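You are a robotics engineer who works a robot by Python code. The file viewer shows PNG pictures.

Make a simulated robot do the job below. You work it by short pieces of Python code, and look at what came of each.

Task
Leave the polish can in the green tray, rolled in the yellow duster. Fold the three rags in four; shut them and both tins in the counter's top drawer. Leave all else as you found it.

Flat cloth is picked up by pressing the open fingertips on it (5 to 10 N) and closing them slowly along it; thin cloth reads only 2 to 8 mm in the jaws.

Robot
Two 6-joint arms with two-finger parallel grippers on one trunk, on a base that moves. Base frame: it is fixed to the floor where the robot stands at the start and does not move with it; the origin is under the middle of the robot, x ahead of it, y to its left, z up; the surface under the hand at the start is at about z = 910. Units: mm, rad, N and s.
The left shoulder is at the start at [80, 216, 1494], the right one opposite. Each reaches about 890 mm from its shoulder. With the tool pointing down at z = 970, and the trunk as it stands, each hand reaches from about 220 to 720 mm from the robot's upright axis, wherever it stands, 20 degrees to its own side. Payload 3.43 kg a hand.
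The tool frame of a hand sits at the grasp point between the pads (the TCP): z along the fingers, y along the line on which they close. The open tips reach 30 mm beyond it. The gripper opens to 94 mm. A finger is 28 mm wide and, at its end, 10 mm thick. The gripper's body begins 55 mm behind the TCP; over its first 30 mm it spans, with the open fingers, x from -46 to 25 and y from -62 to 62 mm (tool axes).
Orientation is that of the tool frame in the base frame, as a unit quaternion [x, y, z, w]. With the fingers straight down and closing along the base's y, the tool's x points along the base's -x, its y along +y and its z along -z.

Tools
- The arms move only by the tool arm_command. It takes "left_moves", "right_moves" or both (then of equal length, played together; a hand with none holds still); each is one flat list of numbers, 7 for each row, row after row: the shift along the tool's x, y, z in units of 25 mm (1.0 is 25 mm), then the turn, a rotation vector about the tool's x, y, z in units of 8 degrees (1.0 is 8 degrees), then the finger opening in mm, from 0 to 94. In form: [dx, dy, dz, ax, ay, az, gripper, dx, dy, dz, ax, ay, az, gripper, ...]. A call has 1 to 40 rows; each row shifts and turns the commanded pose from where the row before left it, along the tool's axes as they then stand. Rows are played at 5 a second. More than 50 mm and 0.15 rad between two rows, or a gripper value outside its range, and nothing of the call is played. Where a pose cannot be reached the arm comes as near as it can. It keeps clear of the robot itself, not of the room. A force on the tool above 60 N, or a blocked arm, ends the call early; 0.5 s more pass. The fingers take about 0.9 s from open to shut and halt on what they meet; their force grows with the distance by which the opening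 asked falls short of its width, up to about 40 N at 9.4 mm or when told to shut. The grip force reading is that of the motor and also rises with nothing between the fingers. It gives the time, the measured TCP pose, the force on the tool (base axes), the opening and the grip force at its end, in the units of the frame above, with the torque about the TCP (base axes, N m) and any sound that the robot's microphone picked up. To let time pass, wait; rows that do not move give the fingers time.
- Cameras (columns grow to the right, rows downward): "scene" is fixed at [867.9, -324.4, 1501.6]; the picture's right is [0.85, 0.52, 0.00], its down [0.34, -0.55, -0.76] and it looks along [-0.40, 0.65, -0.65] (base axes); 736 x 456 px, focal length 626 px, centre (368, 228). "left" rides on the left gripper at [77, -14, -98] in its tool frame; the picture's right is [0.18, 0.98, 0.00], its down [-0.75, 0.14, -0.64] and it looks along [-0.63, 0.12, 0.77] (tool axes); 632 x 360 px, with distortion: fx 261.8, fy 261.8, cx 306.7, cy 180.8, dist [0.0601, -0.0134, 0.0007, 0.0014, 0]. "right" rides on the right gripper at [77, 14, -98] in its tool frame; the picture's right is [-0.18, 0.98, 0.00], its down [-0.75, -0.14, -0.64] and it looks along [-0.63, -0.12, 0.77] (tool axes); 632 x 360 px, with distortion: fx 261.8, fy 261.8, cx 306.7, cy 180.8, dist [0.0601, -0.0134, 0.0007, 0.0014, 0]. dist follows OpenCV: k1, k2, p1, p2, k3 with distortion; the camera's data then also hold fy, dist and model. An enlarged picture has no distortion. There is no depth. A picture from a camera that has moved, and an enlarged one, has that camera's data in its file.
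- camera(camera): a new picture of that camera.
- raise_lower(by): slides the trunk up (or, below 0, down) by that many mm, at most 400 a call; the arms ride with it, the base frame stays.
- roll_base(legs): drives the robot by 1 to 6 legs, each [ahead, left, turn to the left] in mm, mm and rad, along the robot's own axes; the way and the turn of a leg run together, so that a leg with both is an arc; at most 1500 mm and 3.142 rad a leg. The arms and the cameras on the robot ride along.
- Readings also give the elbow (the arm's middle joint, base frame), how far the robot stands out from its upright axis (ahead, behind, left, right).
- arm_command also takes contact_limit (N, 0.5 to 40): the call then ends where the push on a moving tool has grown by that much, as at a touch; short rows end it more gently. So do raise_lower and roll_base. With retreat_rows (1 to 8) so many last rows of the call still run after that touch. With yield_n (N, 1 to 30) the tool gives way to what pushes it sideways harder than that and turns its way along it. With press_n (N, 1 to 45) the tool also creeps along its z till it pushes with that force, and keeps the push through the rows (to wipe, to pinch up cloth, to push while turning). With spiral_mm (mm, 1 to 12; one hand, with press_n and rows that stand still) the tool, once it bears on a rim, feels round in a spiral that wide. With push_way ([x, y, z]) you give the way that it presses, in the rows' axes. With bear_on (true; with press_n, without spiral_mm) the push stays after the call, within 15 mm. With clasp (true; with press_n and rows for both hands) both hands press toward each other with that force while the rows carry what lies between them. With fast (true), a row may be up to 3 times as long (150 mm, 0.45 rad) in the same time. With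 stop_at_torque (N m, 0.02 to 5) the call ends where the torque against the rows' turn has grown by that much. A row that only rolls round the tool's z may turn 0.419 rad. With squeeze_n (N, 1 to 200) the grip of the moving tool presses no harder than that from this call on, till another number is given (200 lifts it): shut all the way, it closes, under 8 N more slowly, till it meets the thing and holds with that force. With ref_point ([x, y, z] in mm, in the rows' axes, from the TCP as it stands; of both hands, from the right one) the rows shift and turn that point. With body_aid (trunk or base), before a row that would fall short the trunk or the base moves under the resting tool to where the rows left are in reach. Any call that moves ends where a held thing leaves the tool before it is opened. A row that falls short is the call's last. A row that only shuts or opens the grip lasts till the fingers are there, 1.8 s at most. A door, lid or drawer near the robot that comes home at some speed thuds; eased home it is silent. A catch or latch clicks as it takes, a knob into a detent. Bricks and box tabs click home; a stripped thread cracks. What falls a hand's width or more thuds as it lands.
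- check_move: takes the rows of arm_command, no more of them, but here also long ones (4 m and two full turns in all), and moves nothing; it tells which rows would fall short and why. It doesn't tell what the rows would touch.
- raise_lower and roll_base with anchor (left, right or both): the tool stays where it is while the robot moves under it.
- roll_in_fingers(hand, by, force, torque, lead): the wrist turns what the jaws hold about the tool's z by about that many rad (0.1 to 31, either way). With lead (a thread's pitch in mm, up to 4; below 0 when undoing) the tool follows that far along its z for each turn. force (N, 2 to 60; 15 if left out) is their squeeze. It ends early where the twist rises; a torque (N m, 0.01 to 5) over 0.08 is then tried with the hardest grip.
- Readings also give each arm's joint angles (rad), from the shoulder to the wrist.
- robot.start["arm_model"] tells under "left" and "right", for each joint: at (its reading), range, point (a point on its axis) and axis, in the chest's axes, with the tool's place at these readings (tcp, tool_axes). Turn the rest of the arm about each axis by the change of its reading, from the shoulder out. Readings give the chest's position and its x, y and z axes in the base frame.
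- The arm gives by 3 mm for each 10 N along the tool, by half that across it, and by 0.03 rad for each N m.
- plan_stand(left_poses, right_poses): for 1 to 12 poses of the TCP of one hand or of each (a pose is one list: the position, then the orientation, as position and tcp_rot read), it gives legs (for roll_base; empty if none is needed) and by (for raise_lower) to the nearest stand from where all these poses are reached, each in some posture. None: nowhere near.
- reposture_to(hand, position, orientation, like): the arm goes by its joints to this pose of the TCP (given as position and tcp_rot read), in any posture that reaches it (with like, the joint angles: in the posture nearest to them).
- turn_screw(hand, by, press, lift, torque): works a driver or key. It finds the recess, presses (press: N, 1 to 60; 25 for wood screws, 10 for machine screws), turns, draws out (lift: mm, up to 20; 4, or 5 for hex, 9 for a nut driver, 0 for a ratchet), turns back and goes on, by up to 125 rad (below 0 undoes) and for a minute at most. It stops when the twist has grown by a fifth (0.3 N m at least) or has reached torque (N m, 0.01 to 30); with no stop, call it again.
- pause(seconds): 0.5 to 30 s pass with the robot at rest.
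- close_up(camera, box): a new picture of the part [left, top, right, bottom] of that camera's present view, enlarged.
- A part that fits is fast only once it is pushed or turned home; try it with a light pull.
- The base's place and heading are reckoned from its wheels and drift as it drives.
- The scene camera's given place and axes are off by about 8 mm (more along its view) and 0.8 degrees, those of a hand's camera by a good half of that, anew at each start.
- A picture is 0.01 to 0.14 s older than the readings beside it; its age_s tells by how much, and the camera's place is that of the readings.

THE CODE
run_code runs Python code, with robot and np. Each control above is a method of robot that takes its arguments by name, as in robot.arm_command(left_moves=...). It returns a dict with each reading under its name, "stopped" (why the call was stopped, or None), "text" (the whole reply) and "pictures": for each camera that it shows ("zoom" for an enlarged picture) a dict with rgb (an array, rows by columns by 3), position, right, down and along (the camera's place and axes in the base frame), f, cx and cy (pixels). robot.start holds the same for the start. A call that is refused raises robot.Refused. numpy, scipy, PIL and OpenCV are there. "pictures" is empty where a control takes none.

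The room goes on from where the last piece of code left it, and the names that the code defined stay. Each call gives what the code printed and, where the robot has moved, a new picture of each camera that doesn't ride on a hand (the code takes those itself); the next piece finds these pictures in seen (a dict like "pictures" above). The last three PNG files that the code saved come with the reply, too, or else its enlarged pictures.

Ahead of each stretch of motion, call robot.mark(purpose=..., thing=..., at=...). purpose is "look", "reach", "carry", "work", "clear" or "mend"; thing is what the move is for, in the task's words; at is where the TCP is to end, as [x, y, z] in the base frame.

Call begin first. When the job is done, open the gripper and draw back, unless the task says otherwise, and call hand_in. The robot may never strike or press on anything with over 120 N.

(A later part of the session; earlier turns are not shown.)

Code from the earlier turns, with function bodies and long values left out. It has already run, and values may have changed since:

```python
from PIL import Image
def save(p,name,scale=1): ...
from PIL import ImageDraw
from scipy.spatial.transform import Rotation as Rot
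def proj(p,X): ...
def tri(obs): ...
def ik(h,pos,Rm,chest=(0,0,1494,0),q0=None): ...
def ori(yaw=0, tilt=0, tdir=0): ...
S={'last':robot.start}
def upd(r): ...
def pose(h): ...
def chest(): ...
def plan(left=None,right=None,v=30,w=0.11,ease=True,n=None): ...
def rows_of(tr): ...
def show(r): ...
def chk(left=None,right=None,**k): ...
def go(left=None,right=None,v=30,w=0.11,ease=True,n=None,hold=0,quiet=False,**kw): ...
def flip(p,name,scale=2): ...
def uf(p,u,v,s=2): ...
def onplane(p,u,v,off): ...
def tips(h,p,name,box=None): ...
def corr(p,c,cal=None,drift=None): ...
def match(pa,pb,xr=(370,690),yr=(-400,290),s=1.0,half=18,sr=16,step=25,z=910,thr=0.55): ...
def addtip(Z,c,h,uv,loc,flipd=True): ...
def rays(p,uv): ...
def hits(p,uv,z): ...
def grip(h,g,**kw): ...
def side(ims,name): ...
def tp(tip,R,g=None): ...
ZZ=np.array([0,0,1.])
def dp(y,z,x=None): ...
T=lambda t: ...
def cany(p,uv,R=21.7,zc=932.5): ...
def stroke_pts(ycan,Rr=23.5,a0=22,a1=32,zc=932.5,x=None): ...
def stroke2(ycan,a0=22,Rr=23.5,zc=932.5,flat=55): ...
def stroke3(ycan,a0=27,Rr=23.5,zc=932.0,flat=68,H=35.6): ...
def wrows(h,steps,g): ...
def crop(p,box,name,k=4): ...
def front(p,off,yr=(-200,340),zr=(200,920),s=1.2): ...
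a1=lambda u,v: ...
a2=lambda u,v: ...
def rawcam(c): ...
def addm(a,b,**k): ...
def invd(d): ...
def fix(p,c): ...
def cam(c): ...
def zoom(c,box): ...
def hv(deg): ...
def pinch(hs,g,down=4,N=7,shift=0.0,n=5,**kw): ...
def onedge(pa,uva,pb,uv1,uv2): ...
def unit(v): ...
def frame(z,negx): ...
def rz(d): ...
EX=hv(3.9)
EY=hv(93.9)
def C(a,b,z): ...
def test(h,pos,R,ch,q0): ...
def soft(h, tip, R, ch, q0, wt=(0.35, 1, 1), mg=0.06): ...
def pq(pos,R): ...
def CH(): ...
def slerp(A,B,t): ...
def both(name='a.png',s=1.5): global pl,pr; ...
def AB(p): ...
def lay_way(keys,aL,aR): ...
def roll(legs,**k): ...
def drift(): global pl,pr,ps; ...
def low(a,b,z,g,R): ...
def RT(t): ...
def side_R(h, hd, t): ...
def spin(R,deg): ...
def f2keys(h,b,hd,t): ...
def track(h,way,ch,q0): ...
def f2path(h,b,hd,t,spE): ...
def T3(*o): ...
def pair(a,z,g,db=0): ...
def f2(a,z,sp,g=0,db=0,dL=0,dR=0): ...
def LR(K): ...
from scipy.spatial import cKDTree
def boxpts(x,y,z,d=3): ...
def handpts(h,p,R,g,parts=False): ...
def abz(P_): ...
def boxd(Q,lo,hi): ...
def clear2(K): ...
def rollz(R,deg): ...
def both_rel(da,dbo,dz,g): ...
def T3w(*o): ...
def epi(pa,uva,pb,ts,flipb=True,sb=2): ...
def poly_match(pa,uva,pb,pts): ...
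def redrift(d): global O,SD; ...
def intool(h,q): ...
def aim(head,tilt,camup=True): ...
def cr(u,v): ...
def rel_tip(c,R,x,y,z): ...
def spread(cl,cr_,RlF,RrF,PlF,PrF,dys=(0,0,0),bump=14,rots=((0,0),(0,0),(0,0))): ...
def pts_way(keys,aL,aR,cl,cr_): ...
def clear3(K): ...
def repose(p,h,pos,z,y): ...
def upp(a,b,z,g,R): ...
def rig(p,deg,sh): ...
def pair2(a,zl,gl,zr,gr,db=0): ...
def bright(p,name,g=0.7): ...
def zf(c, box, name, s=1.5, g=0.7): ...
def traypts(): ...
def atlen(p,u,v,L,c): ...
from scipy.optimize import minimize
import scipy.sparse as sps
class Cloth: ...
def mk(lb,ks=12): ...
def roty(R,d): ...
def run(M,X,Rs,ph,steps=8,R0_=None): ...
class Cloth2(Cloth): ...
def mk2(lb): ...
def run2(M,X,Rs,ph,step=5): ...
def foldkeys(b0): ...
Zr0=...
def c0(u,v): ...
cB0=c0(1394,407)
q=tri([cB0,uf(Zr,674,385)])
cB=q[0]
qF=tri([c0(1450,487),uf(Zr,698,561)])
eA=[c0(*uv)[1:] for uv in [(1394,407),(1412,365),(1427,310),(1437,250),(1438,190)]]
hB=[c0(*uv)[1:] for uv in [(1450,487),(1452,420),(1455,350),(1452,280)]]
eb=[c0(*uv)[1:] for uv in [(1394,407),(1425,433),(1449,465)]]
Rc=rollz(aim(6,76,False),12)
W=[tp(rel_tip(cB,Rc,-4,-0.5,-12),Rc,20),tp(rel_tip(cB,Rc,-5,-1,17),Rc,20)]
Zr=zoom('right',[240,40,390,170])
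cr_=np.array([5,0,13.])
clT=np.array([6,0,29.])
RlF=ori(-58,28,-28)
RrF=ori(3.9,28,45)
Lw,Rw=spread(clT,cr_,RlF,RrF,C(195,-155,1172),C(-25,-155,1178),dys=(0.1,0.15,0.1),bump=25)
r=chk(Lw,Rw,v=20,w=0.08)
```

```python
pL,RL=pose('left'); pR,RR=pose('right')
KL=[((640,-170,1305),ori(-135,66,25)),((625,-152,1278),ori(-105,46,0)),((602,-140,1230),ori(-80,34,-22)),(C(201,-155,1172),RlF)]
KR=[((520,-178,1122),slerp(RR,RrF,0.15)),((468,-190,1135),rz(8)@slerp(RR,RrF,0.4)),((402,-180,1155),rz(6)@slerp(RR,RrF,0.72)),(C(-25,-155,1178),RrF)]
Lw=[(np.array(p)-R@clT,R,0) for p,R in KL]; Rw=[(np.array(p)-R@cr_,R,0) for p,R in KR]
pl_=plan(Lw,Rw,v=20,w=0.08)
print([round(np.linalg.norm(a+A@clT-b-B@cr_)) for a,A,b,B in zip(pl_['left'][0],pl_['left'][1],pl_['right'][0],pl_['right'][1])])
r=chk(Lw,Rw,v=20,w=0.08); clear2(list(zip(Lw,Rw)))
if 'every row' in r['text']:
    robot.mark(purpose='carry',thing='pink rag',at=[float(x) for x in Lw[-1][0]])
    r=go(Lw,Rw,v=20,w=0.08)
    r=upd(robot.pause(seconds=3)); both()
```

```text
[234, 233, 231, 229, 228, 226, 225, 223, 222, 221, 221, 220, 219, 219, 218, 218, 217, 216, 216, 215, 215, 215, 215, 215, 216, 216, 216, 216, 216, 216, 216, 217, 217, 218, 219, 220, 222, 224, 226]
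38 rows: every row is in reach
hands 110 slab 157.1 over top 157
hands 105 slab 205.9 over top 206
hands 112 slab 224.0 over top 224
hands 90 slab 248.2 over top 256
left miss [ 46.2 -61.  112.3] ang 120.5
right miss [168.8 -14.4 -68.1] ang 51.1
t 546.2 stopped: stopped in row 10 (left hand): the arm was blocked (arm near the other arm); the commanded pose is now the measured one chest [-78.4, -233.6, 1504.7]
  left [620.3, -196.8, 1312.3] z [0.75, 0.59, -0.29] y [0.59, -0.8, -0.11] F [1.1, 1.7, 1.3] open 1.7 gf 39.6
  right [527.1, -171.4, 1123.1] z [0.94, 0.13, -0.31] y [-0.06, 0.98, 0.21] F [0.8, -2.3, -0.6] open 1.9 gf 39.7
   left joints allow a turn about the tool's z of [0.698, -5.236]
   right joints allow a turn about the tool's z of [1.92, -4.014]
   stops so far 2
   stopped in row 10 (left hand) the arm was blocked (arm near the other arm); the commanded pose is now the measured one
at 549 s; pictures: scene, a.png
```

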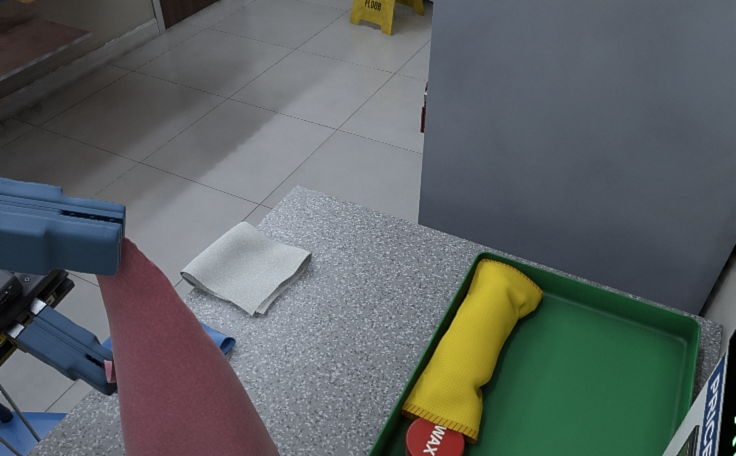

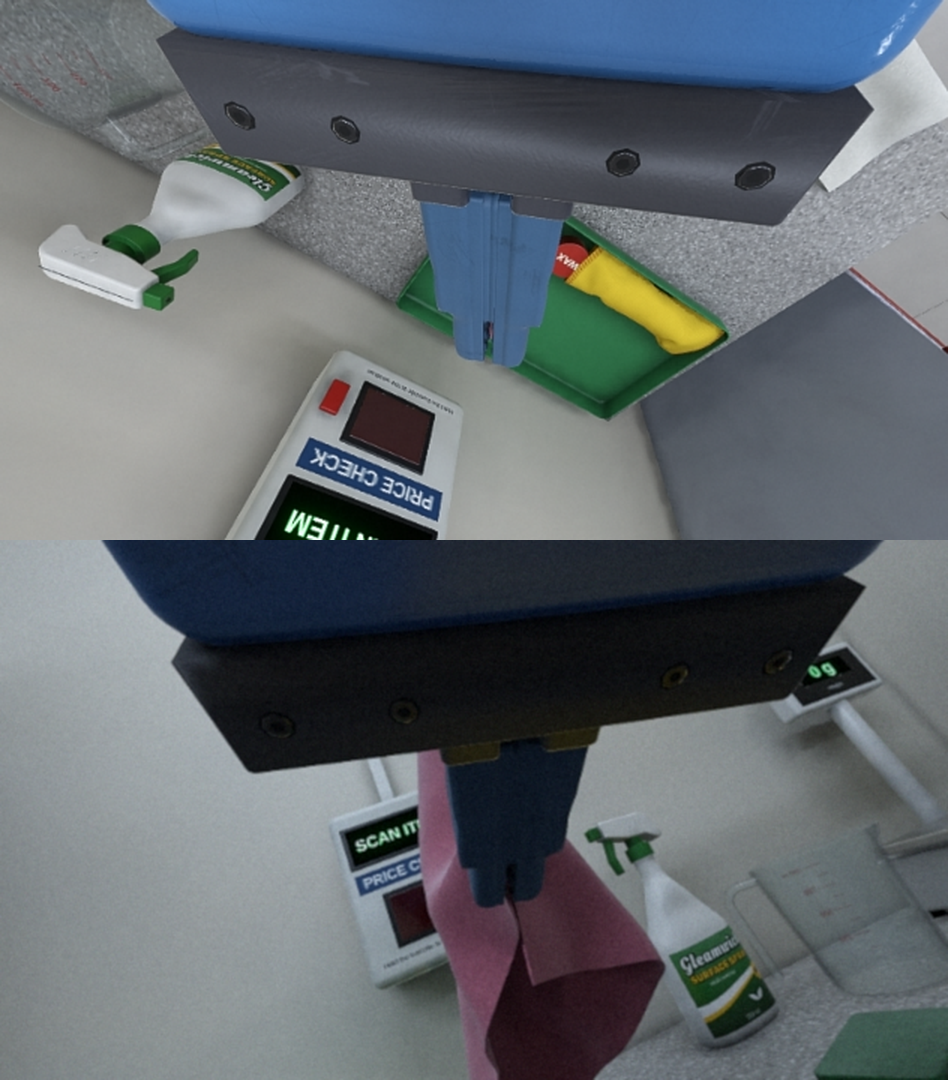

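```python
def segpts(a,b,n=14): return a+np.linspace(0,1,n)[:,None]*(b-a)
def armgap(Lw,Rw,v=20,w=0.08,pr_=True):
    pl_=plan(Lw,Rw,v=v,w=w); ch=CH(); q={h:np.array(S['last'][h+'_joint angles']) for h in ('left','right')}; out=[]
    for i in range(len(pl_['left'][0])):
        P_={}
        for h,s in (('left',1),('right',-1)):
            p,R=pl_[h][0][i],pl_[h][1][i]; q[h],e,el=ik(h,p,R,ch,q[h]); wr=p-205*R[:,2]; sh=np.array(ch[:3])+rz(np.degrees(ch[3]))@[80,216*s,0]
            P_[h]=np.r_[segpts(sh,el),segpts(el,wr),segpts(wr,p-70*R[:,2],6)]
        out.append(round(cKDTree(P_['left']).query(P_['right'])[0].min()))
    if pr_: print('gap',out)
    return out
print(S['last']['left_elbow'],S['last']['right_elbow'])
pL,RL=pose('left'); pR,RR=pose('right'); print(pL+RL@clT,pR+RR@cr_)
KL=[((642,-165,1312),ori(-135,62,22)),((635,-140,1290),ori(-105,44,-5)),((612,-128,1238),ori(-80,34,-28)),(C(201,-155,1172),RlF)]
KR=[((528,-190,1130),rz(22)@RR),((485,-215,1138),ori(28,56,45)),((412,-200,1155),ori(16,40,52)),(C(-25,-155,1178),RrF)]
Lw=[(np.array(p)-R@clT,R,0) for p,R in KL]; Rw=[(np.array(p)-R@cr_,R,0) for p,R in KR]
pl_=plan(Lw,Rw,v=20,w=0.08)
print([round(np.linalg.norm(a+A@clT-b-B@cr_)) for a,A,b,B in zip(pl_['left'][0],pl_['left'][1],pl_['right'][0],pl_['right'][1])])
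armgap(Lw,Rw); r=chk(Lw,Rw,v=20,w=0.08); clear2(list(zip(Lw,Rw)))
```

```text
[217.0, -158.0, 1249.0] [80.0, -389.0, 1154.0]
[ 643.63 -178.94 1309.89] [ 537.6  -168.68 1114.52]
[223, 222, 221, 219, 218, 217, 217, 216, 216, 216, 216, 216, 217, 219, 220, 221, 223, 225, 226, 227, 227, 228, 228, 228, 228, 228, 228, 228, 226, 224, 223, 225, 226]
gap [102, 104, 108, 113, 120, 130, 142, 156, 166, 172, 180, 187, 195, 202, 210, 217, 223, 229, 234, 235, 234, 231, 228, 225, 221, 217, 212, 200, 183, 164, 144, 127, 118]
32 rows: every row is in reach
hands 118 slab 157.0 over top 157
hands 131 slab 204.3 over top 209
hands 126 slab 223.5 over top 224
hands 90 slab 248.2 over top 256
at 549 s; pictures: scene
```

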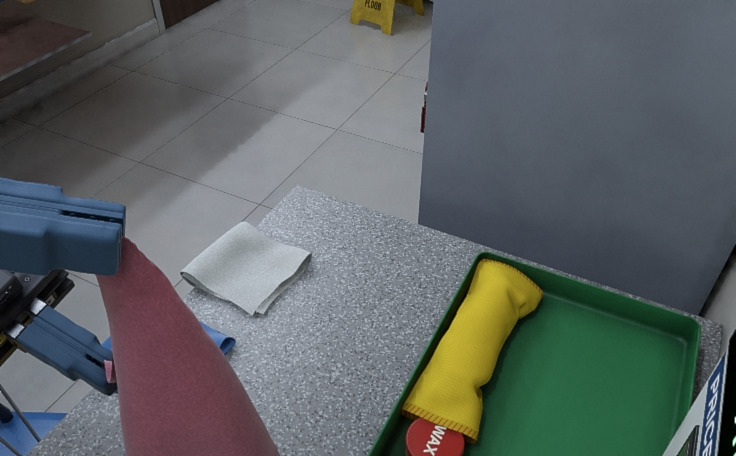

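```python
RlF=ori(-58,29,-36); RrF=ori(3.9,31,56)
KL[-1]=(C(201,-155,1172),RlF); KR[-1]=(C(-25,-155,1178),RrF); KR[2]=((415,-200,1155),ori(16,40,55))
Lw=[(np.array(p)-R@clT,R,0) for p,R in KL]; Rw=[(np.array(p)-R@cr_,R,0) for p,R in KR]
g_=armgap(Lw,Rw); r=chk(Lw,Rw,v=20,w=0.08)
if 'every row' in r['text'] and min(g_[5:])>120:
    robot.mark(purpose='carry',thing='pink rag',at=[float(x) for x in Lw[-1][0]])
    r=go(Lw,Rw,v=20,w=0.08)
    r=upd(robot.pause(seconds=3)); both()
```

```text
gap [102, 104, 108, 113, 120, 130, 143, 157, 166, 173, 181, 188, 195, 203, 210, 217, 224, 230, 235, 235, 234, 232, 229, 226, 222, 218, 213, 202, 189, 173, 157, 143, 136]
32 rows: every row is in reach
left miss [-2.7 -0.  -1. ] ang 0.7
right miss [ 2.5  9.  -0.8] ang 2.3
t 556.2 stopped: None chest [-78.6, -233.1, 1504.7]
  left [572.0, -133.8, 1199.1] z [0.38, -0.28, -0.88] y [0.81, 0.55, 0.18] F [-6.6, 0.6, 0.8] open 1.7 gf 39.9
  right [361.5, -149.3, 1189.9] z [0.31, 0.41, -0.86] y [-0.1, 0.91, 0.4] F [8.5, -3.3, -3.4] open 1.9 gf 39.5
   left joints allow a turn about the tool's z of [2.094, -3.665]
   right joints allow a turn about the tool's z of [2.269, -3.665]
   stops so far 2
at 559 s; pictures: scene, a.png
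```

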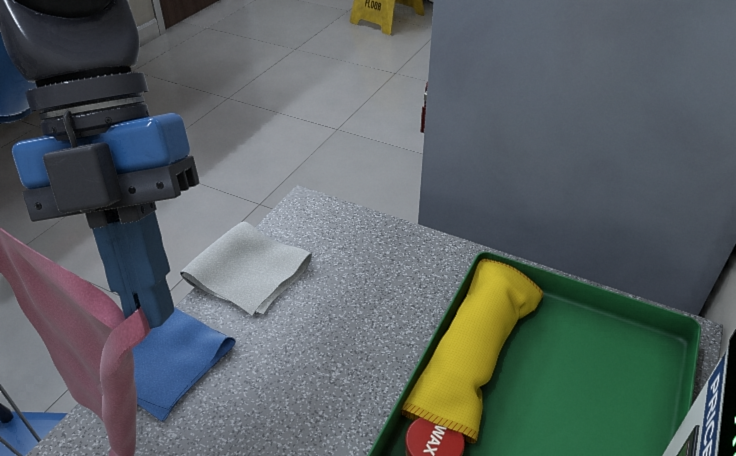

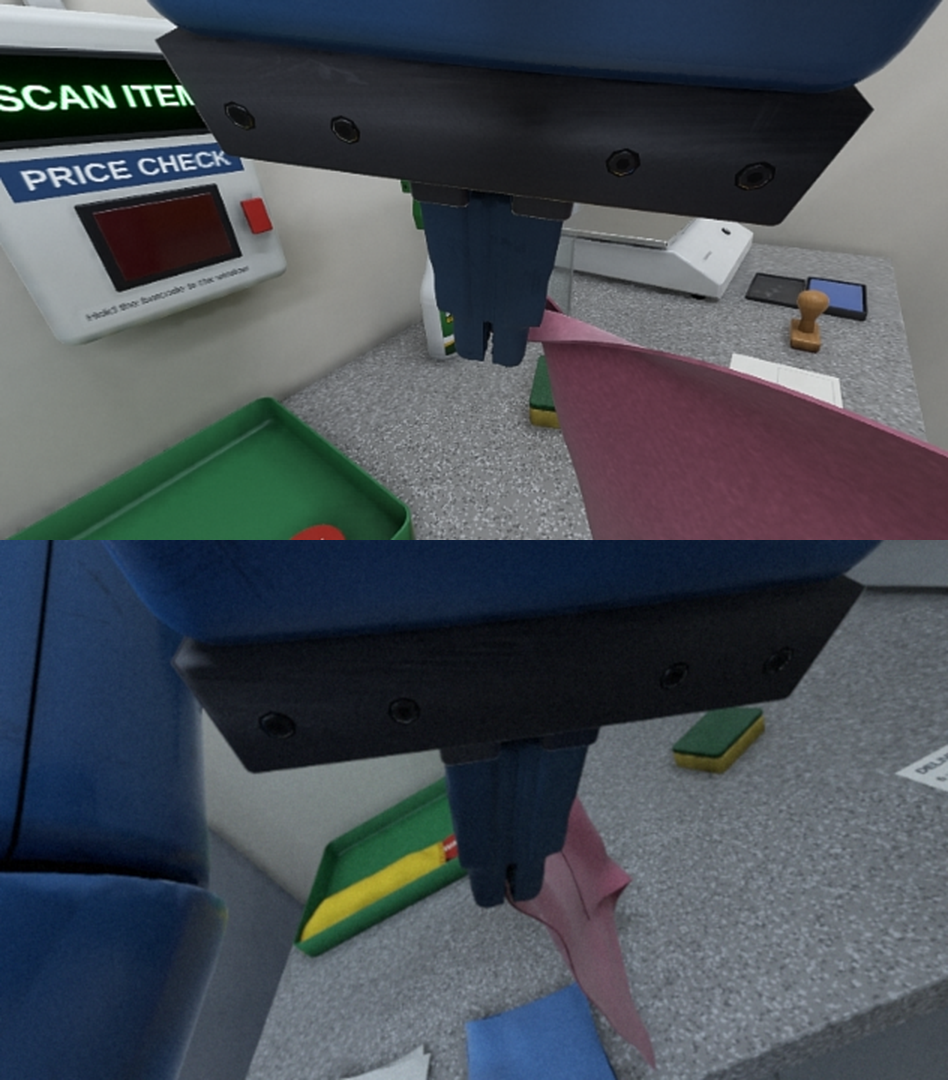

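```python
Zs=zoom('scene',[0,220,230,456]); save(Zs,'a.png',1.5)
Zr=zf('right',(480,230,720,540),'b.png',g=0.6)
Zl=zf('left',(430,250,760,450),'c.png',g=0.6)
pL,RL=pose('left'); pR,RR=pose('right'); print(AB(pL+RL@clT),AB(pR+RR@cr_),np.linalg.norm(pL+RL@clT-pR-RR@cr_))
```

```text
[ 198.1 -155.  1171. ] [ -21.6 -146.3 1177.2] 219.92017948098808
at 559 s; pictures: a.png, b.png, c.png
```

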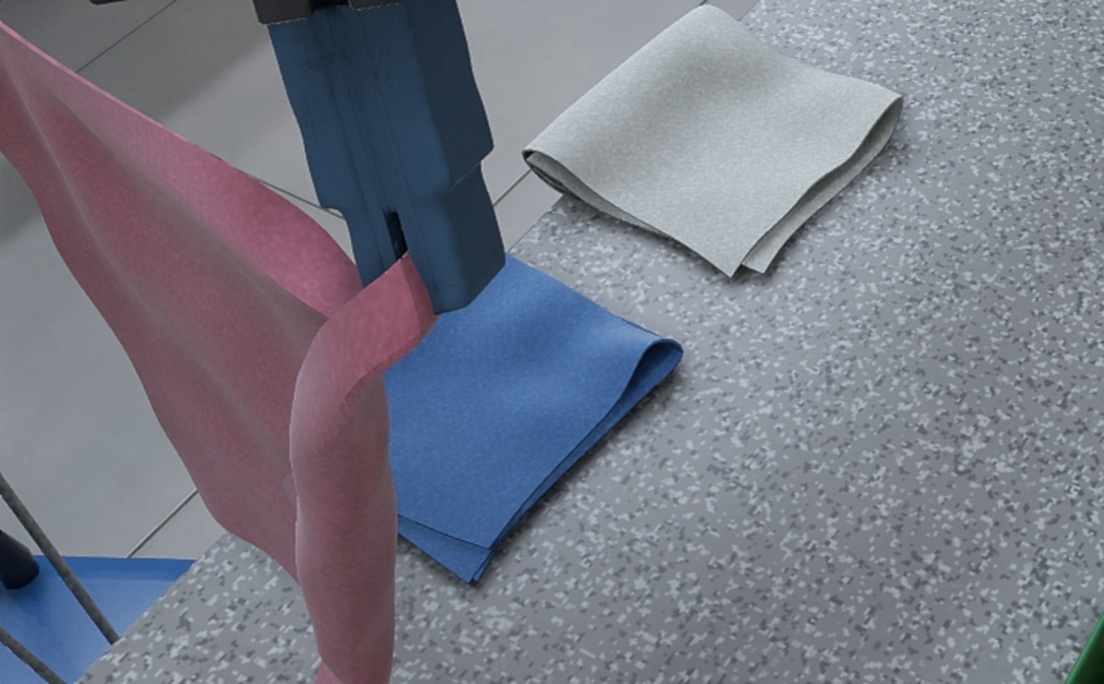

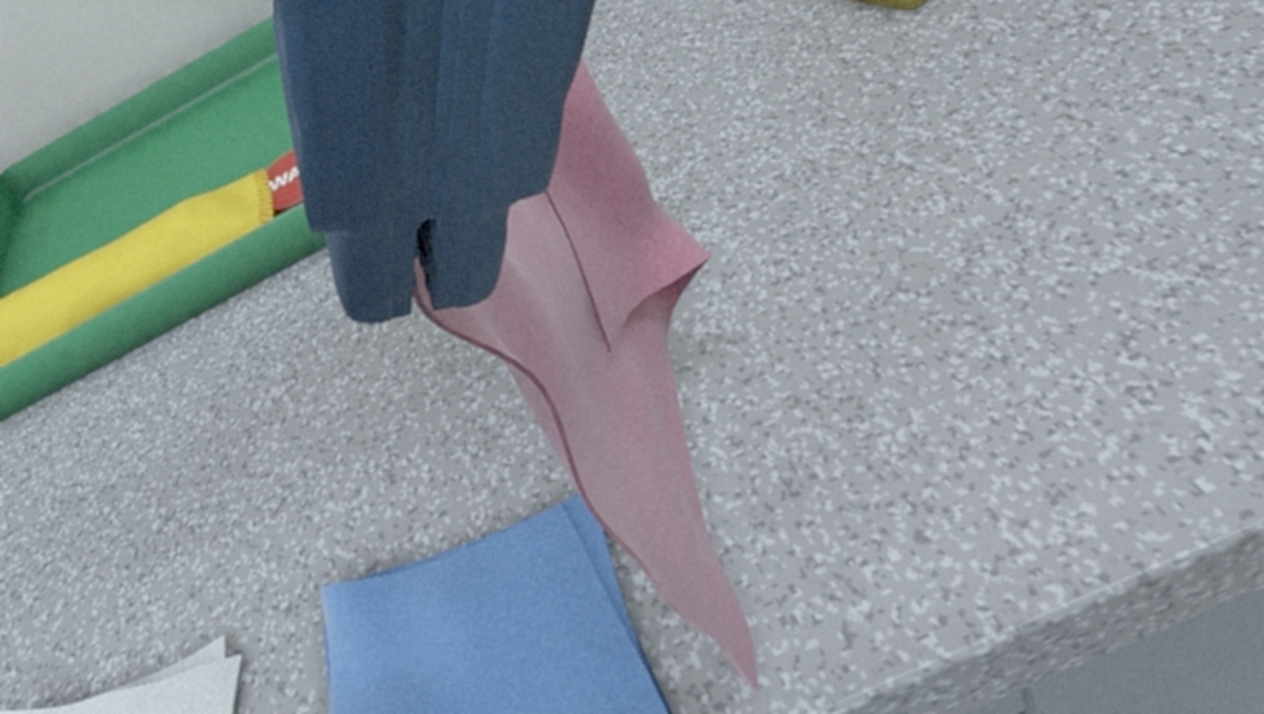

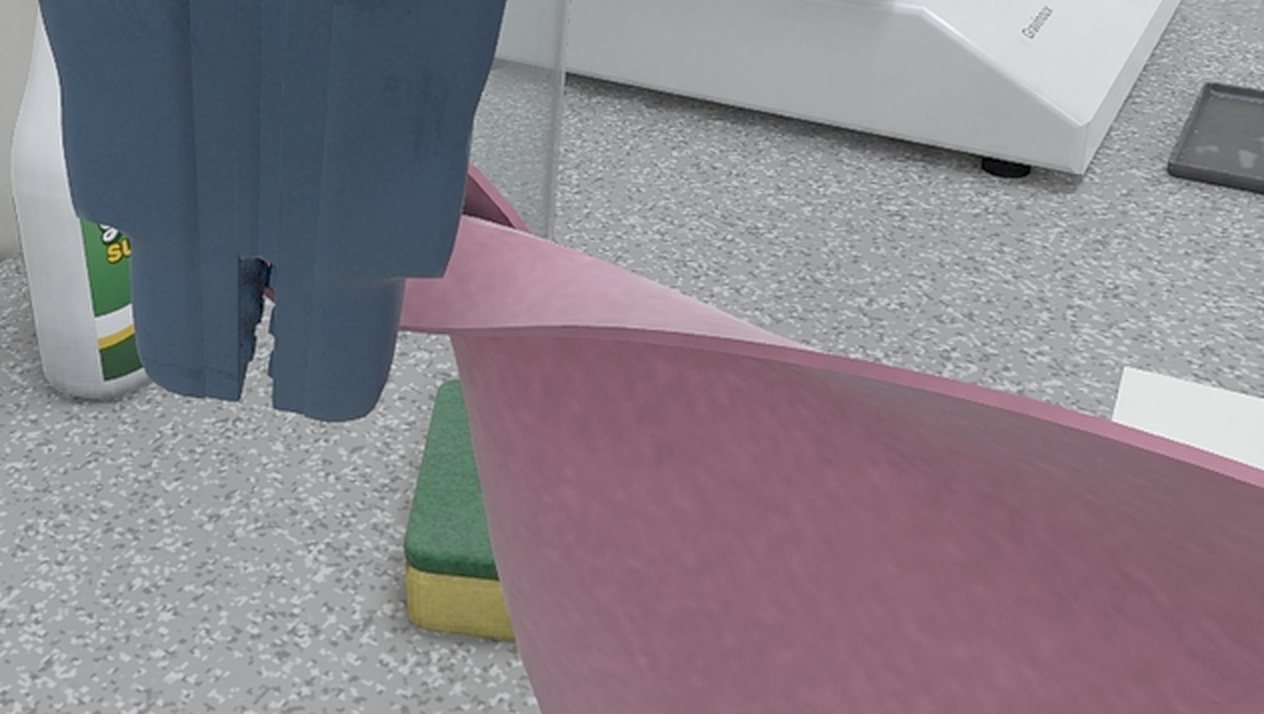

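```python
cl=np.array([-12,0,27.]); eL=pL+RL@cl; eR=pR+RR@cr_; print(AB(eL),np.linalg.norm(eL-eR))
a_,b_,z_=AB(eL)
R1_=ori(-25,27,-38); R2_=ori(12,26,-40)
Lw=[(C(201,b_,z_)-R1_@cl,R1_,0),(C(202,b_,z_+2)-R2_@cl,R2_,0)]
Rw=[(pR+[0.01,0,0],RR,0),(pR+[0.02,0,0],RR,0)]
g_=armgap(Lw,Rw,w=0.1); r=chk(Lw,w=0.1); clear2(list(zip(Lw,Rw)))
if 'every row' in r['text'] and min(g_)>118:
    robot.mark(purpose='mend',thing='pink rag, curled side',at=[float(x) for x in Lw[-1][0]])
    r=go(Lw,w=0.1)
    r=upd(robot.pause(seconds=2))
    Zs=zoom('scene',[0,220,230,456]); save(Zs,'a.png',1.5)
    Zr=zf('right',(480,230,720,540),'b.png',g=0.6)
```

```text
[ 204.2 -169.  1180.7] 226.98871856717147
gap [127, 126, 126, 125, 124, 124, 123, 123, 122, 121, 121, 120, 120, 120, 119]
14 rows: every row is in reach
hands 56 slab 246.8 over top 255
hands 48 slab 246.8 over top 255
left miss [-2.   0.8 -1. ] ang 0.8
t 562.4 stopped: None chest [-78.6, -233.4, 1504.7]
  left [563.2, -145.8, 1202.7] z [0.32, -0.28, -0.9] y [-0.14, 0.93, -0.34] F [-12.2, 4.0, -0.8] open 1.7 gf 39.9
  right [363.6, -150.0, 1190.1] z [0.32, 0.41, -0.85] y [-0.09, 0.91, 0.4] F [16.1, -4.7, -0.3] open 1.9 gf 39.7
   left joints allow a turn about the tool's z of [3.316, -2.443]
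   stops so far 2
at 564 s; pictures: scene, a.png, b.png
```

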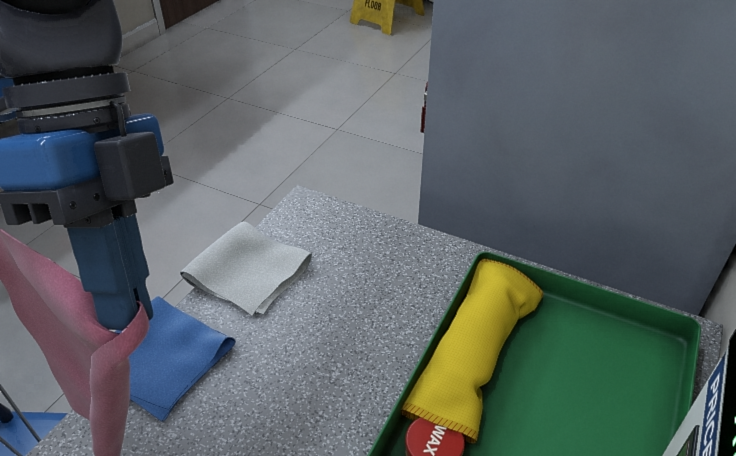

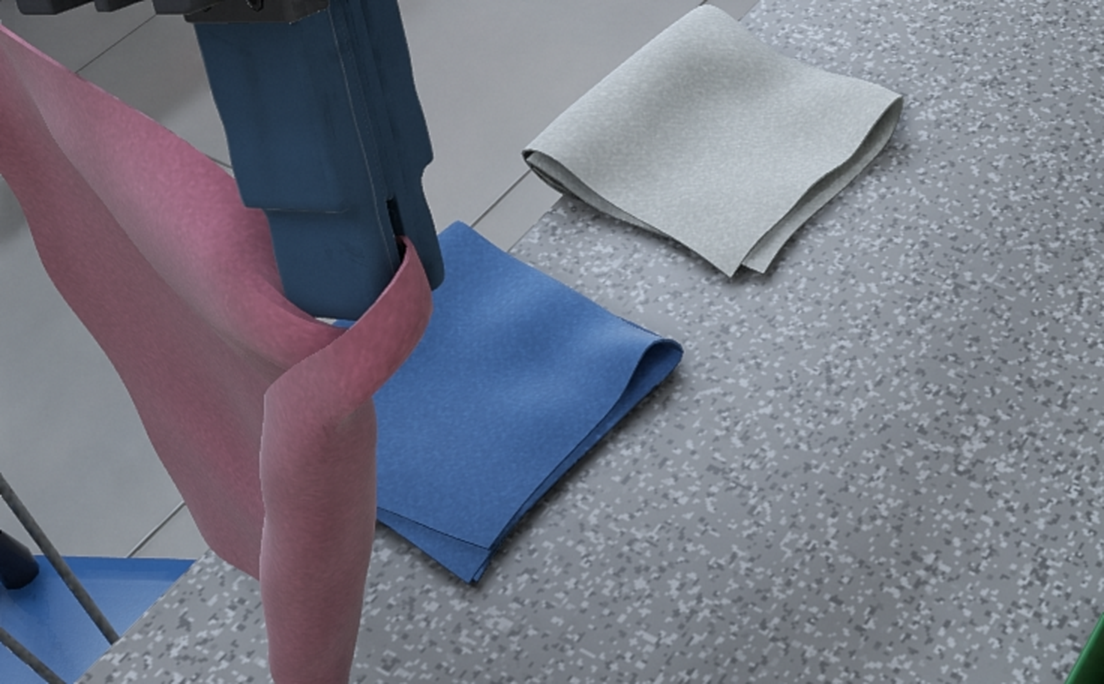

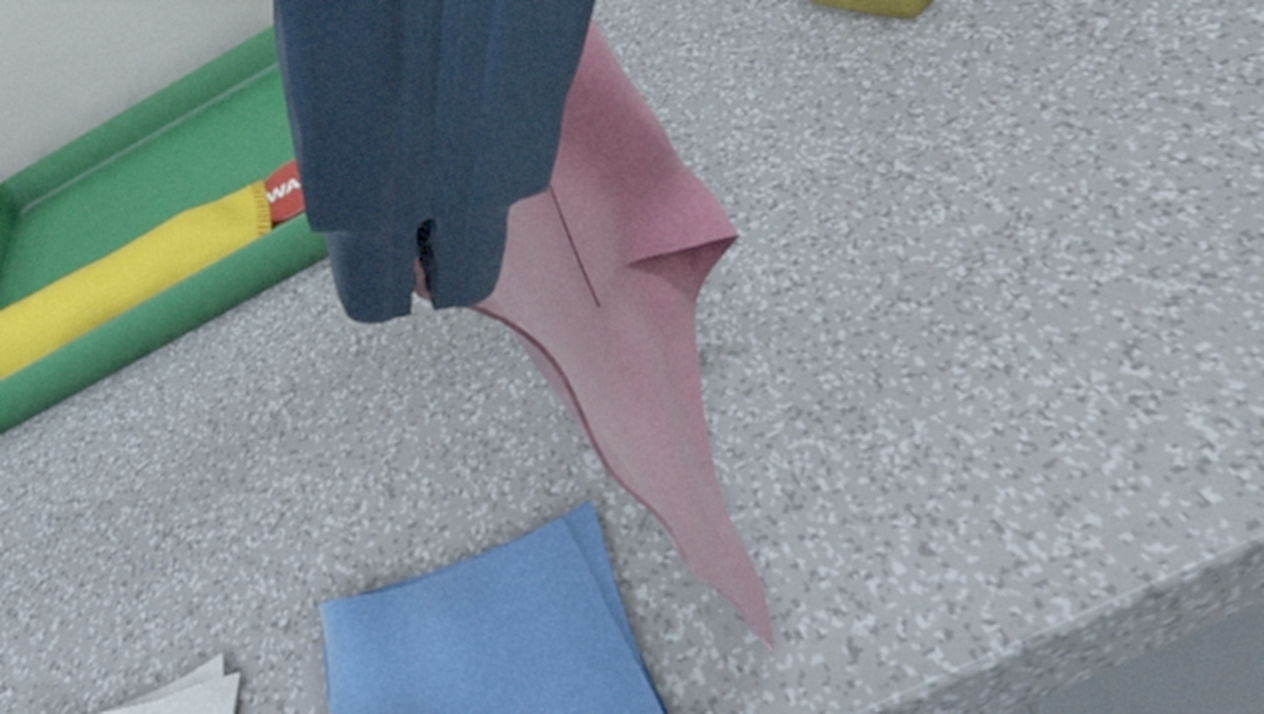

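```python
pL,RL=pose('left')
r=go([(pL-14*EX,RL,0)],n=3,ease=False)
r=upd(robot.pause(seconds=1.5)); show(r)
Zs=zoom('scene',[0,220,230,456]); save(Zs,'a.png',1.5)
Zr=zf('right',(480,230,720,540),'b.png',g=0.6)
pl=cam('left'); bright(pl,'c.png')
```

```text
left miss [ 3.3 -0.3  0.8] ang 0.8
t 565.5 stopped: None chest [-78.7, -233.4, 1504.7]
  left [552.4, -147.1, 1203.5] z [0.34, -0.28, -0.9] y [-0.15, 0.93, -0.34] F [-1.7, 1.4, -0.7] open 1.7 gf 40.5
  right [360.0, -149.2, 1189.3] z [0.31, 0.41, -0.86] y [-0.1, 0.91, 0.41] F [4.7, -1.2, -3.1] open 1.9 gf 39.8
   left joints allow a turn about the tool's z of [3.491, -2.443]
   stops so far 2
t 567.0 stopped: None chest [-78.6, -233.4, 1504.7]
  left [552.5, -147.4, 1203.3] z [0.34, -0.28, -0.9] y [-0.15, 0.93, -0.34] F [-1.9, 1.6, -0.7] open 1.7 gf 40.0
  right [360.1, -149.2, 1189.3] z [0.31, 0.41, -0.86] y [-0.1, 0.91, 0.41] F [4.8, -1.2, -3.1] open 1.9 gf 40.4
   left_mean force [-1.9, 1.59, -0.7]
   right_mean force [4.79, -1.17, -3.12]
   stops so far 2
at 567 s; pictures: scene, a.png, b.png, c.png
```

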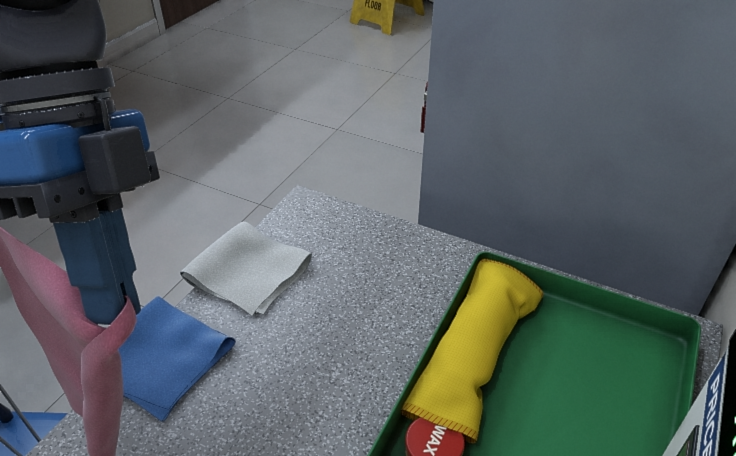

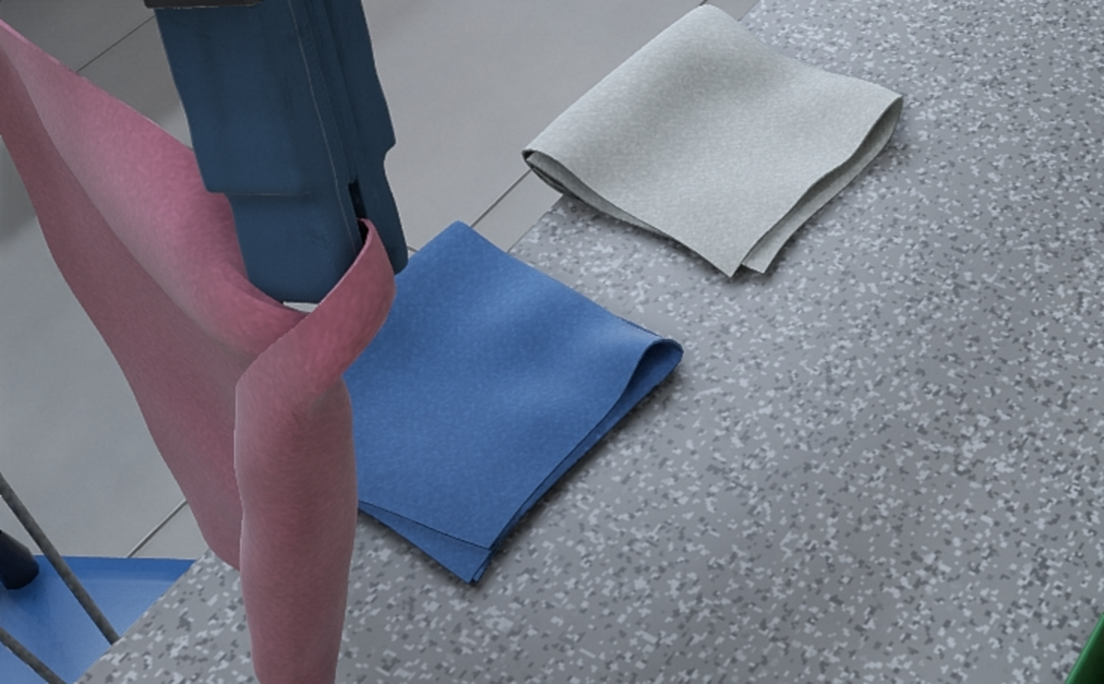

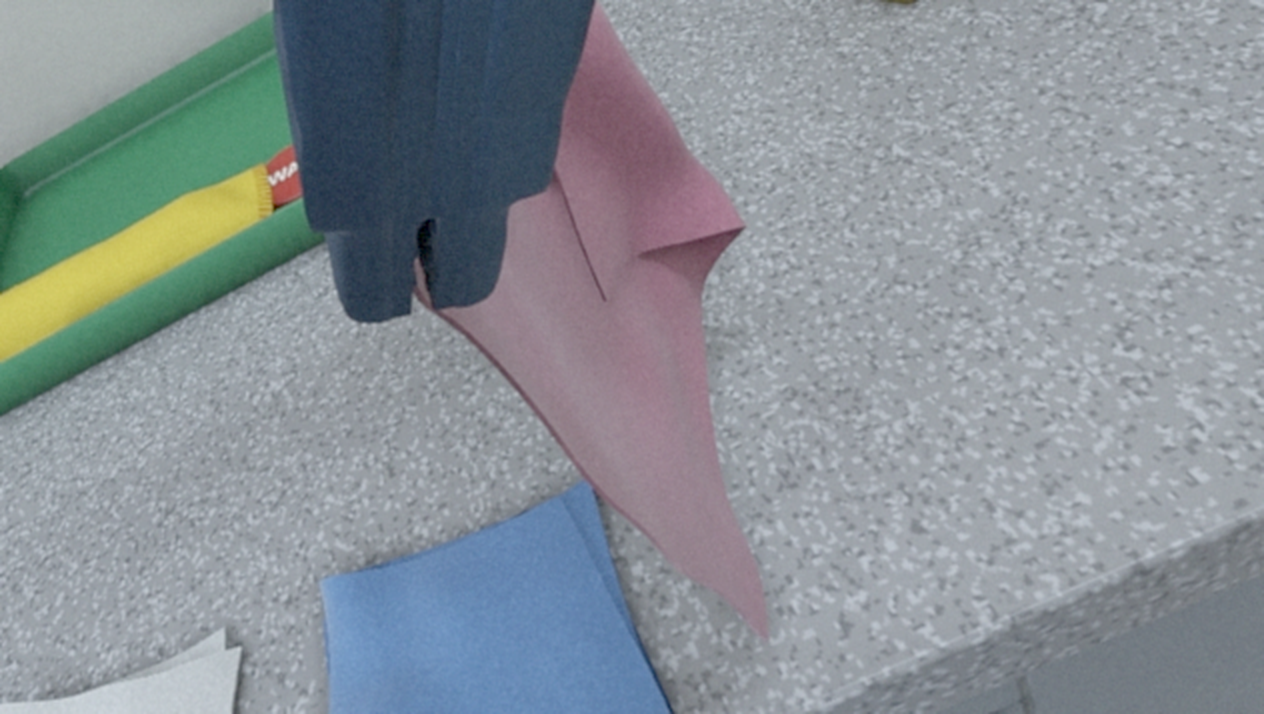

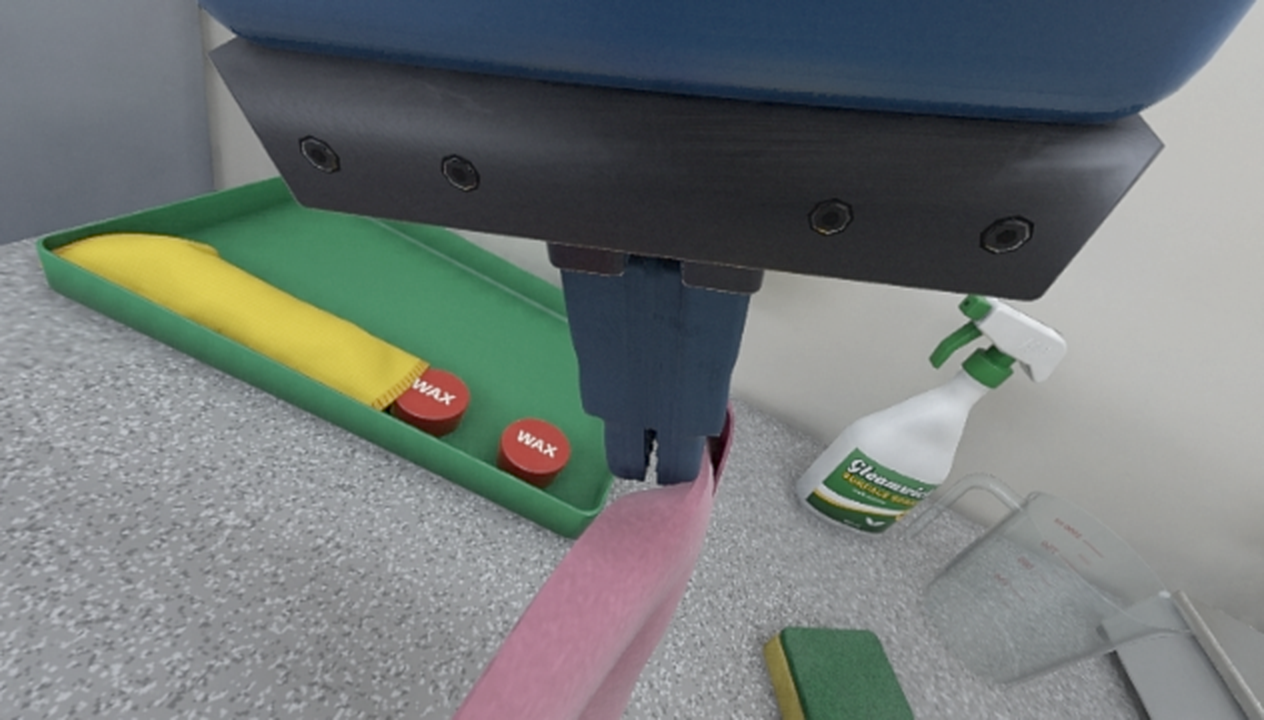

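```python
class Cloth3(Cloth):
    def setup(s,fix):
        s.fix=np.array(fix); s.free=np.setdiff1d(range(s.n**2),s.fix)
        A=(s.Q+s.D.T@sps.diags(s.k*0.05)@s.D).toarray()[np.ix_(s.free,s.free)]+0.1*np.eye(len(s.free)); w,V=np.linalg.eigh(A); s.Pm=V/np.sqrt(w)
    def solve(s,X,XF,fingers,it=300,table=None):
        X=X.copy(); X[s.fix]=XF; X0=X[s.free].copy(); rr=s.rr; c=XF[0]; touch=(X0[:,2]<table+1.0) if table else None
        def f(y):
            X[s.free]=X0+s.Pm@y.reshape(-1,3); d=s.D@X; l=np.linalg.norm(d,axis=1); e=l-s.l0; QX=s.Q@(X-c)
            G=s.D.T@(d*(s.k*e/l)[:,None])+QX; G[:,2]+=s.m; En=0.5*(s.k*e*e).sum()+0.5*((X-c)*QX).sum()+s.m@(X[:,2]-c[2])
            Y=s.W@X; GY=np.zeros_like(Y); pr_=cKDTree(Y).query_pairs(rr,output_type='ndarray'); pr_=pr_[s.far2[pr_[:,0],pr_[:,1]]]
            if len(pr_):
                dd=Y[pr_[:,0]]-Y[pr_[:,1]]; ll=np.linalg.norm(dd,axis=1); En+=150*((rr-ll)**2).sum(); g=dd*(-300*(rr-ll)/ll)[:,None]; np.add.at(GY,pr_[:,0],g); np.add.at(GY,pr_[:,1],-g)
            for (p,R,ok) in fingers:
                T=(Y[ok]-p)@R; Q_=np.clip(T,[-6,-3,-60],[6,3,22]); dv=T-Q_; dl=np.linalg.norm(dv,axis=1)+1e-9; pen=np.maximum(0,9-dl); En+=500*(pen**2).sum(); GY[ok]+=(-1000*pen/dl)[:,None]*dv@R.T
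            G+=s.W.T@GY; dX=X[s.free]-X0
            En+=0.5*s.damp*(dX**2).sum(); G[s.free]+=s.damp*dX
            return En,(s.Pm.T@G[s.free]).ravel()
        o=minimize(f,np.zeros(X0.size),jac=True,method='L-BFGS-B',options=dict(maxiter=it,maxcor=15,ftol=1e-11)); X[s.free]=X0+s.Pm@o.x.reshape(-1,3); return X
def mk3(lb,n=13):
    M=Cloth3(n=n,L=246.,lb=lb); M.k*=10; M.rr=10.; M.damp=0.15
    M.W=sps.vstack([sps.eye(n*n),abs(M.D)*0.5]).tocsr(); U=M.W@M.U; M.far2=np.linalg.norm(U[:,None]-U[None],axis=2)>45
    b=n*(n-1); M.setup([0,n,1,b,b-n,b+1]); M.okL=np.linalg.norm(U,axis=1)>25; return M
def clampL(e,R,h,ph=12):
    p=e-R@cl; c=p+R@np.array([-6,0,18.]); Rr=roty(R,-ph); return [c,c+h*Rr[:,2],c-h*Rr[:,0]],p
def clampR(c,R,h):
    Rr=roty(R,10); return [c,c-h*Rr[:,0],c+h*Rr[:,2]]
def step3(M,X,e,R,cR_,RR_,it=250):
    fl,p=clampL(e,R,M.h); return M.solve(X,np.array(fl+clampR(cR_,RR_,M.h)),[(p,R,M.okL)],it)
def path3(M,X,keys,cR_,RR_,step=6):
    for (e0,A),(e1,B) in zip(keys[:-1],keys[1:]):
        n_=max(2,int(np.ceil(np.degrees(Rot.from_matrix(A.T@B).magnitude())/step)))
        for t in np.linspace(0,1,n_+1)[1:]: X=step3(M,X,e0+(e1-e0)*t,slerp(A,B,t),cR_,RR_)
    for k in range(5): X=step3(M,X,*keys[-1],cR_,RR_,400)
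    return X
def draw3(M,X,size=300):
    n=M.n; I=Image.new('RGB',(size,size*2),'white'); D=ImageDraw.Draw(I); G=abz(X).reshape(n,n,3); c=(G[0,0]+G[-1,0])/2
    for k,w in enumerate((lambda P:[(size/2-(p[1]-c[1]),size/2-(p[0]-c[0])) for p in P],lambda P:[(size/2+(p[0]-c[0]),size+20-(p[2]-c[2])) for p in P])):
        for j in range(0,n,2): D.line(w(G[:,j]),fill=(200,200,200))
        D.line(w(G[0]),fill='red',width=2); D.line(w(G[:,0]),fill='blue',width=2); D.line(w(G[:,-1]),fill='orange',width=3); D.line(w(G[-1]),fill='green',width=2)
    return I
pL,RL=pose('left'); pR,RR=pose('right'); eL=pL+RL@cl; eR=pR+RR@cr_
M=mk3(16); X=eL+M.U[:,:1]/246*(eR-eL)-M.U[:,1:]*ZZ+np.sin(M.U[:,:1]/246*np.pi)*EY*20
ims=[]
Ra_=ori(-150,20,-30)
for k in range(8): X=step3(M,X,eL,ori(-100,20,-30),eR,RR,400)
X=path3(M,X,[(eL,ori(-100,20,-30)),(eL,Ra_)],eR,RR); ims.append(draw3(M,X))
X=path3(M,X,[(eL,Ra_),(eL+8*EX,ori(-58,29,-36))],eR,RR); ims.append(draw3(M,X))
X=path3(M,X,[(eL+8*EX,ori(-58,29,-36)),(eL,RL)],eR,RR); ims.append(draw3(M,X)); Xnow=X
X=path3(M,X,[(eL,RL),(eL,ori(55,45,-65))],eR,RR); ims.append(draw3(M,X))
X=path3(M,X,[(eL,ori(55,45,-65)),(eL+8*EX,ori(88,70,-88))],eR,RR); ims.append(draw3(M,X))
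side(ims,'a.png')
```

```text
at 567 s; pictures: a.png
```

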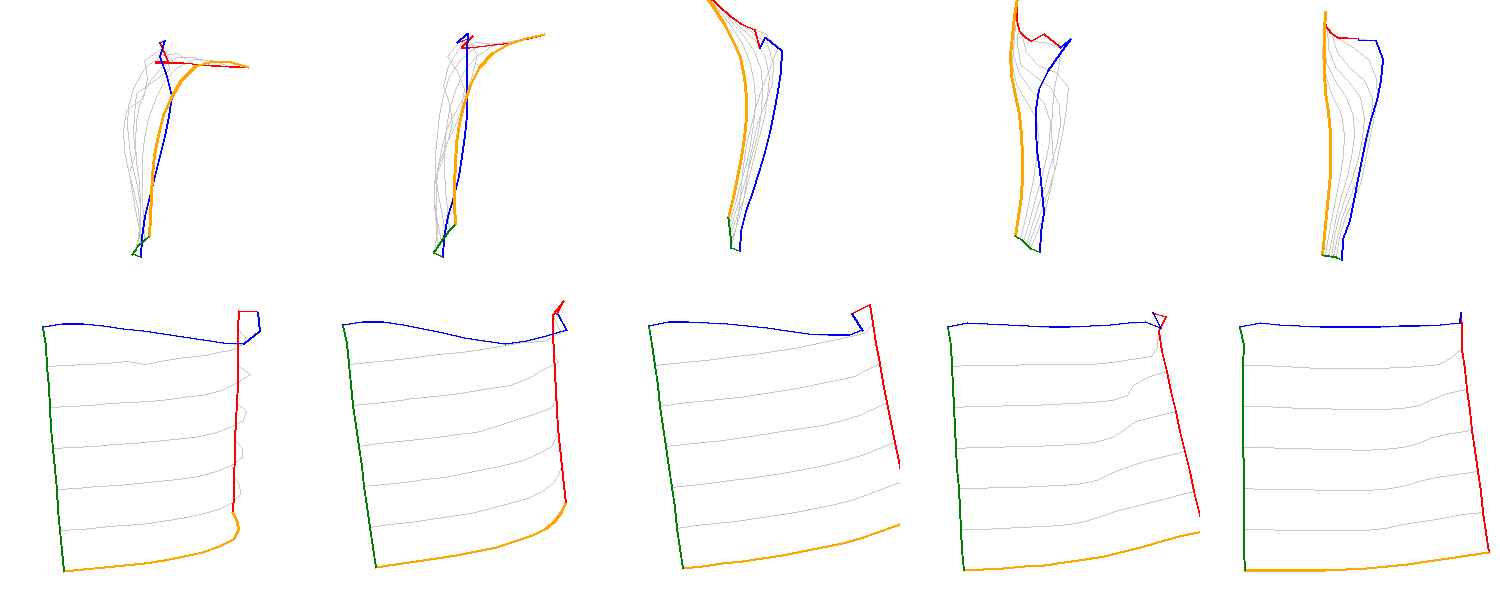

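```python
print('F',[AB(atlen(*uf(Zr,605,300),L,eL)).tolist() for L in (215,225,235)])
print('bulge',[AB(atlen(*uf(Zr,745,228),L,eL)).tolist() for L in (220,230,240)])
print('BR',[AB(atlen(*uf(Zr,766,638),L,eR)).tolist() for L in (240,246)]); print(AB(eL),AB(eR))
def clampL(e,R,h):
    p=e-R@cl; c=p+R@np.array(CC); Rr=roty(R,-PH); return [c,c+h*Rr[:,2],c-h*Rr[:,0]],p
def lapel(M):
    U=M.U; X=np.zeros((len(U),3)); ang=np.radians(20); t=np.array([np.sin(ang),np.cos(ang)]); nrm=np.array([np.cos(ang),-np.sin(ang)])
    P_=U-[12,0]; s_=P_@t; d=P_@nrm; r_=9.
    th=np.clip(-d/r_,0,np.pi); dd=np.where(d>0,d,np.where(th<np.pi,-r_*np.sin(th),-d-np.pi*r_)); off=r_*(1-np.cos(th))
    Q_=s_[:,None]*t+dd[:,None]*nrm
    return eL+Q_[:,:1]/234*(eR-eL)-Q_[:,1:]*ZZ-off[:,None]*EY
ims=[]; ST3={}
for lb,PH,CC in ((16,12,(-6,0,18.)),(12,12,(-6,0,18.)),(16,40,(-4,0,22.)),(12,40,(-4,0,22.)),(9,40,(-4,0,22.))):
    M=mk3(lb); X=lapel(M)
    for k in range(25): X=step3(M,X,eL,RL,eR,RR,300)
    ST3[lb,PH]=(M,X,CC); ims.append(draw3(M,X)); print(lb,PH,'F',AB(X[M.n-1]),'BR',AB(X[-1]))
side(ims,'a.png')
```

```text
F [[119.5, -160.6, 979.1], [132.0, -160.3, 964.9], [143.3, -160.1, 952.0]]
bulge [[120.9, -219.6, 979.5], [133.0, -222.2, 965.8], [144.0, -224.6, 953.3]]
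BR [[9.4, -156.1, 939.0], [11.8, -156.0, 933.3]]
[ 189.3 -168.9 1182.3] [ -23.  -146.  1176.6]
16 12 F [ 226.2 -237.   994.9] BR [   4.2 -159.7  934. ]
12 12 F [ 229.7 -226.3  994.2] BR [   4.5 -158.4  933.9]
16 40 F [ 239.2 -190.6  987.9] BR [   2.5 -161.3  934.2]
12 40 F [  96.4 -160.5 1000.4] BR [   5.1 -150.   933.3]
9 40 F [  95.6 -159.3 1000.6] BR [   5.1 -149.7  933.3]
at 567 s; pictures: a.png
```

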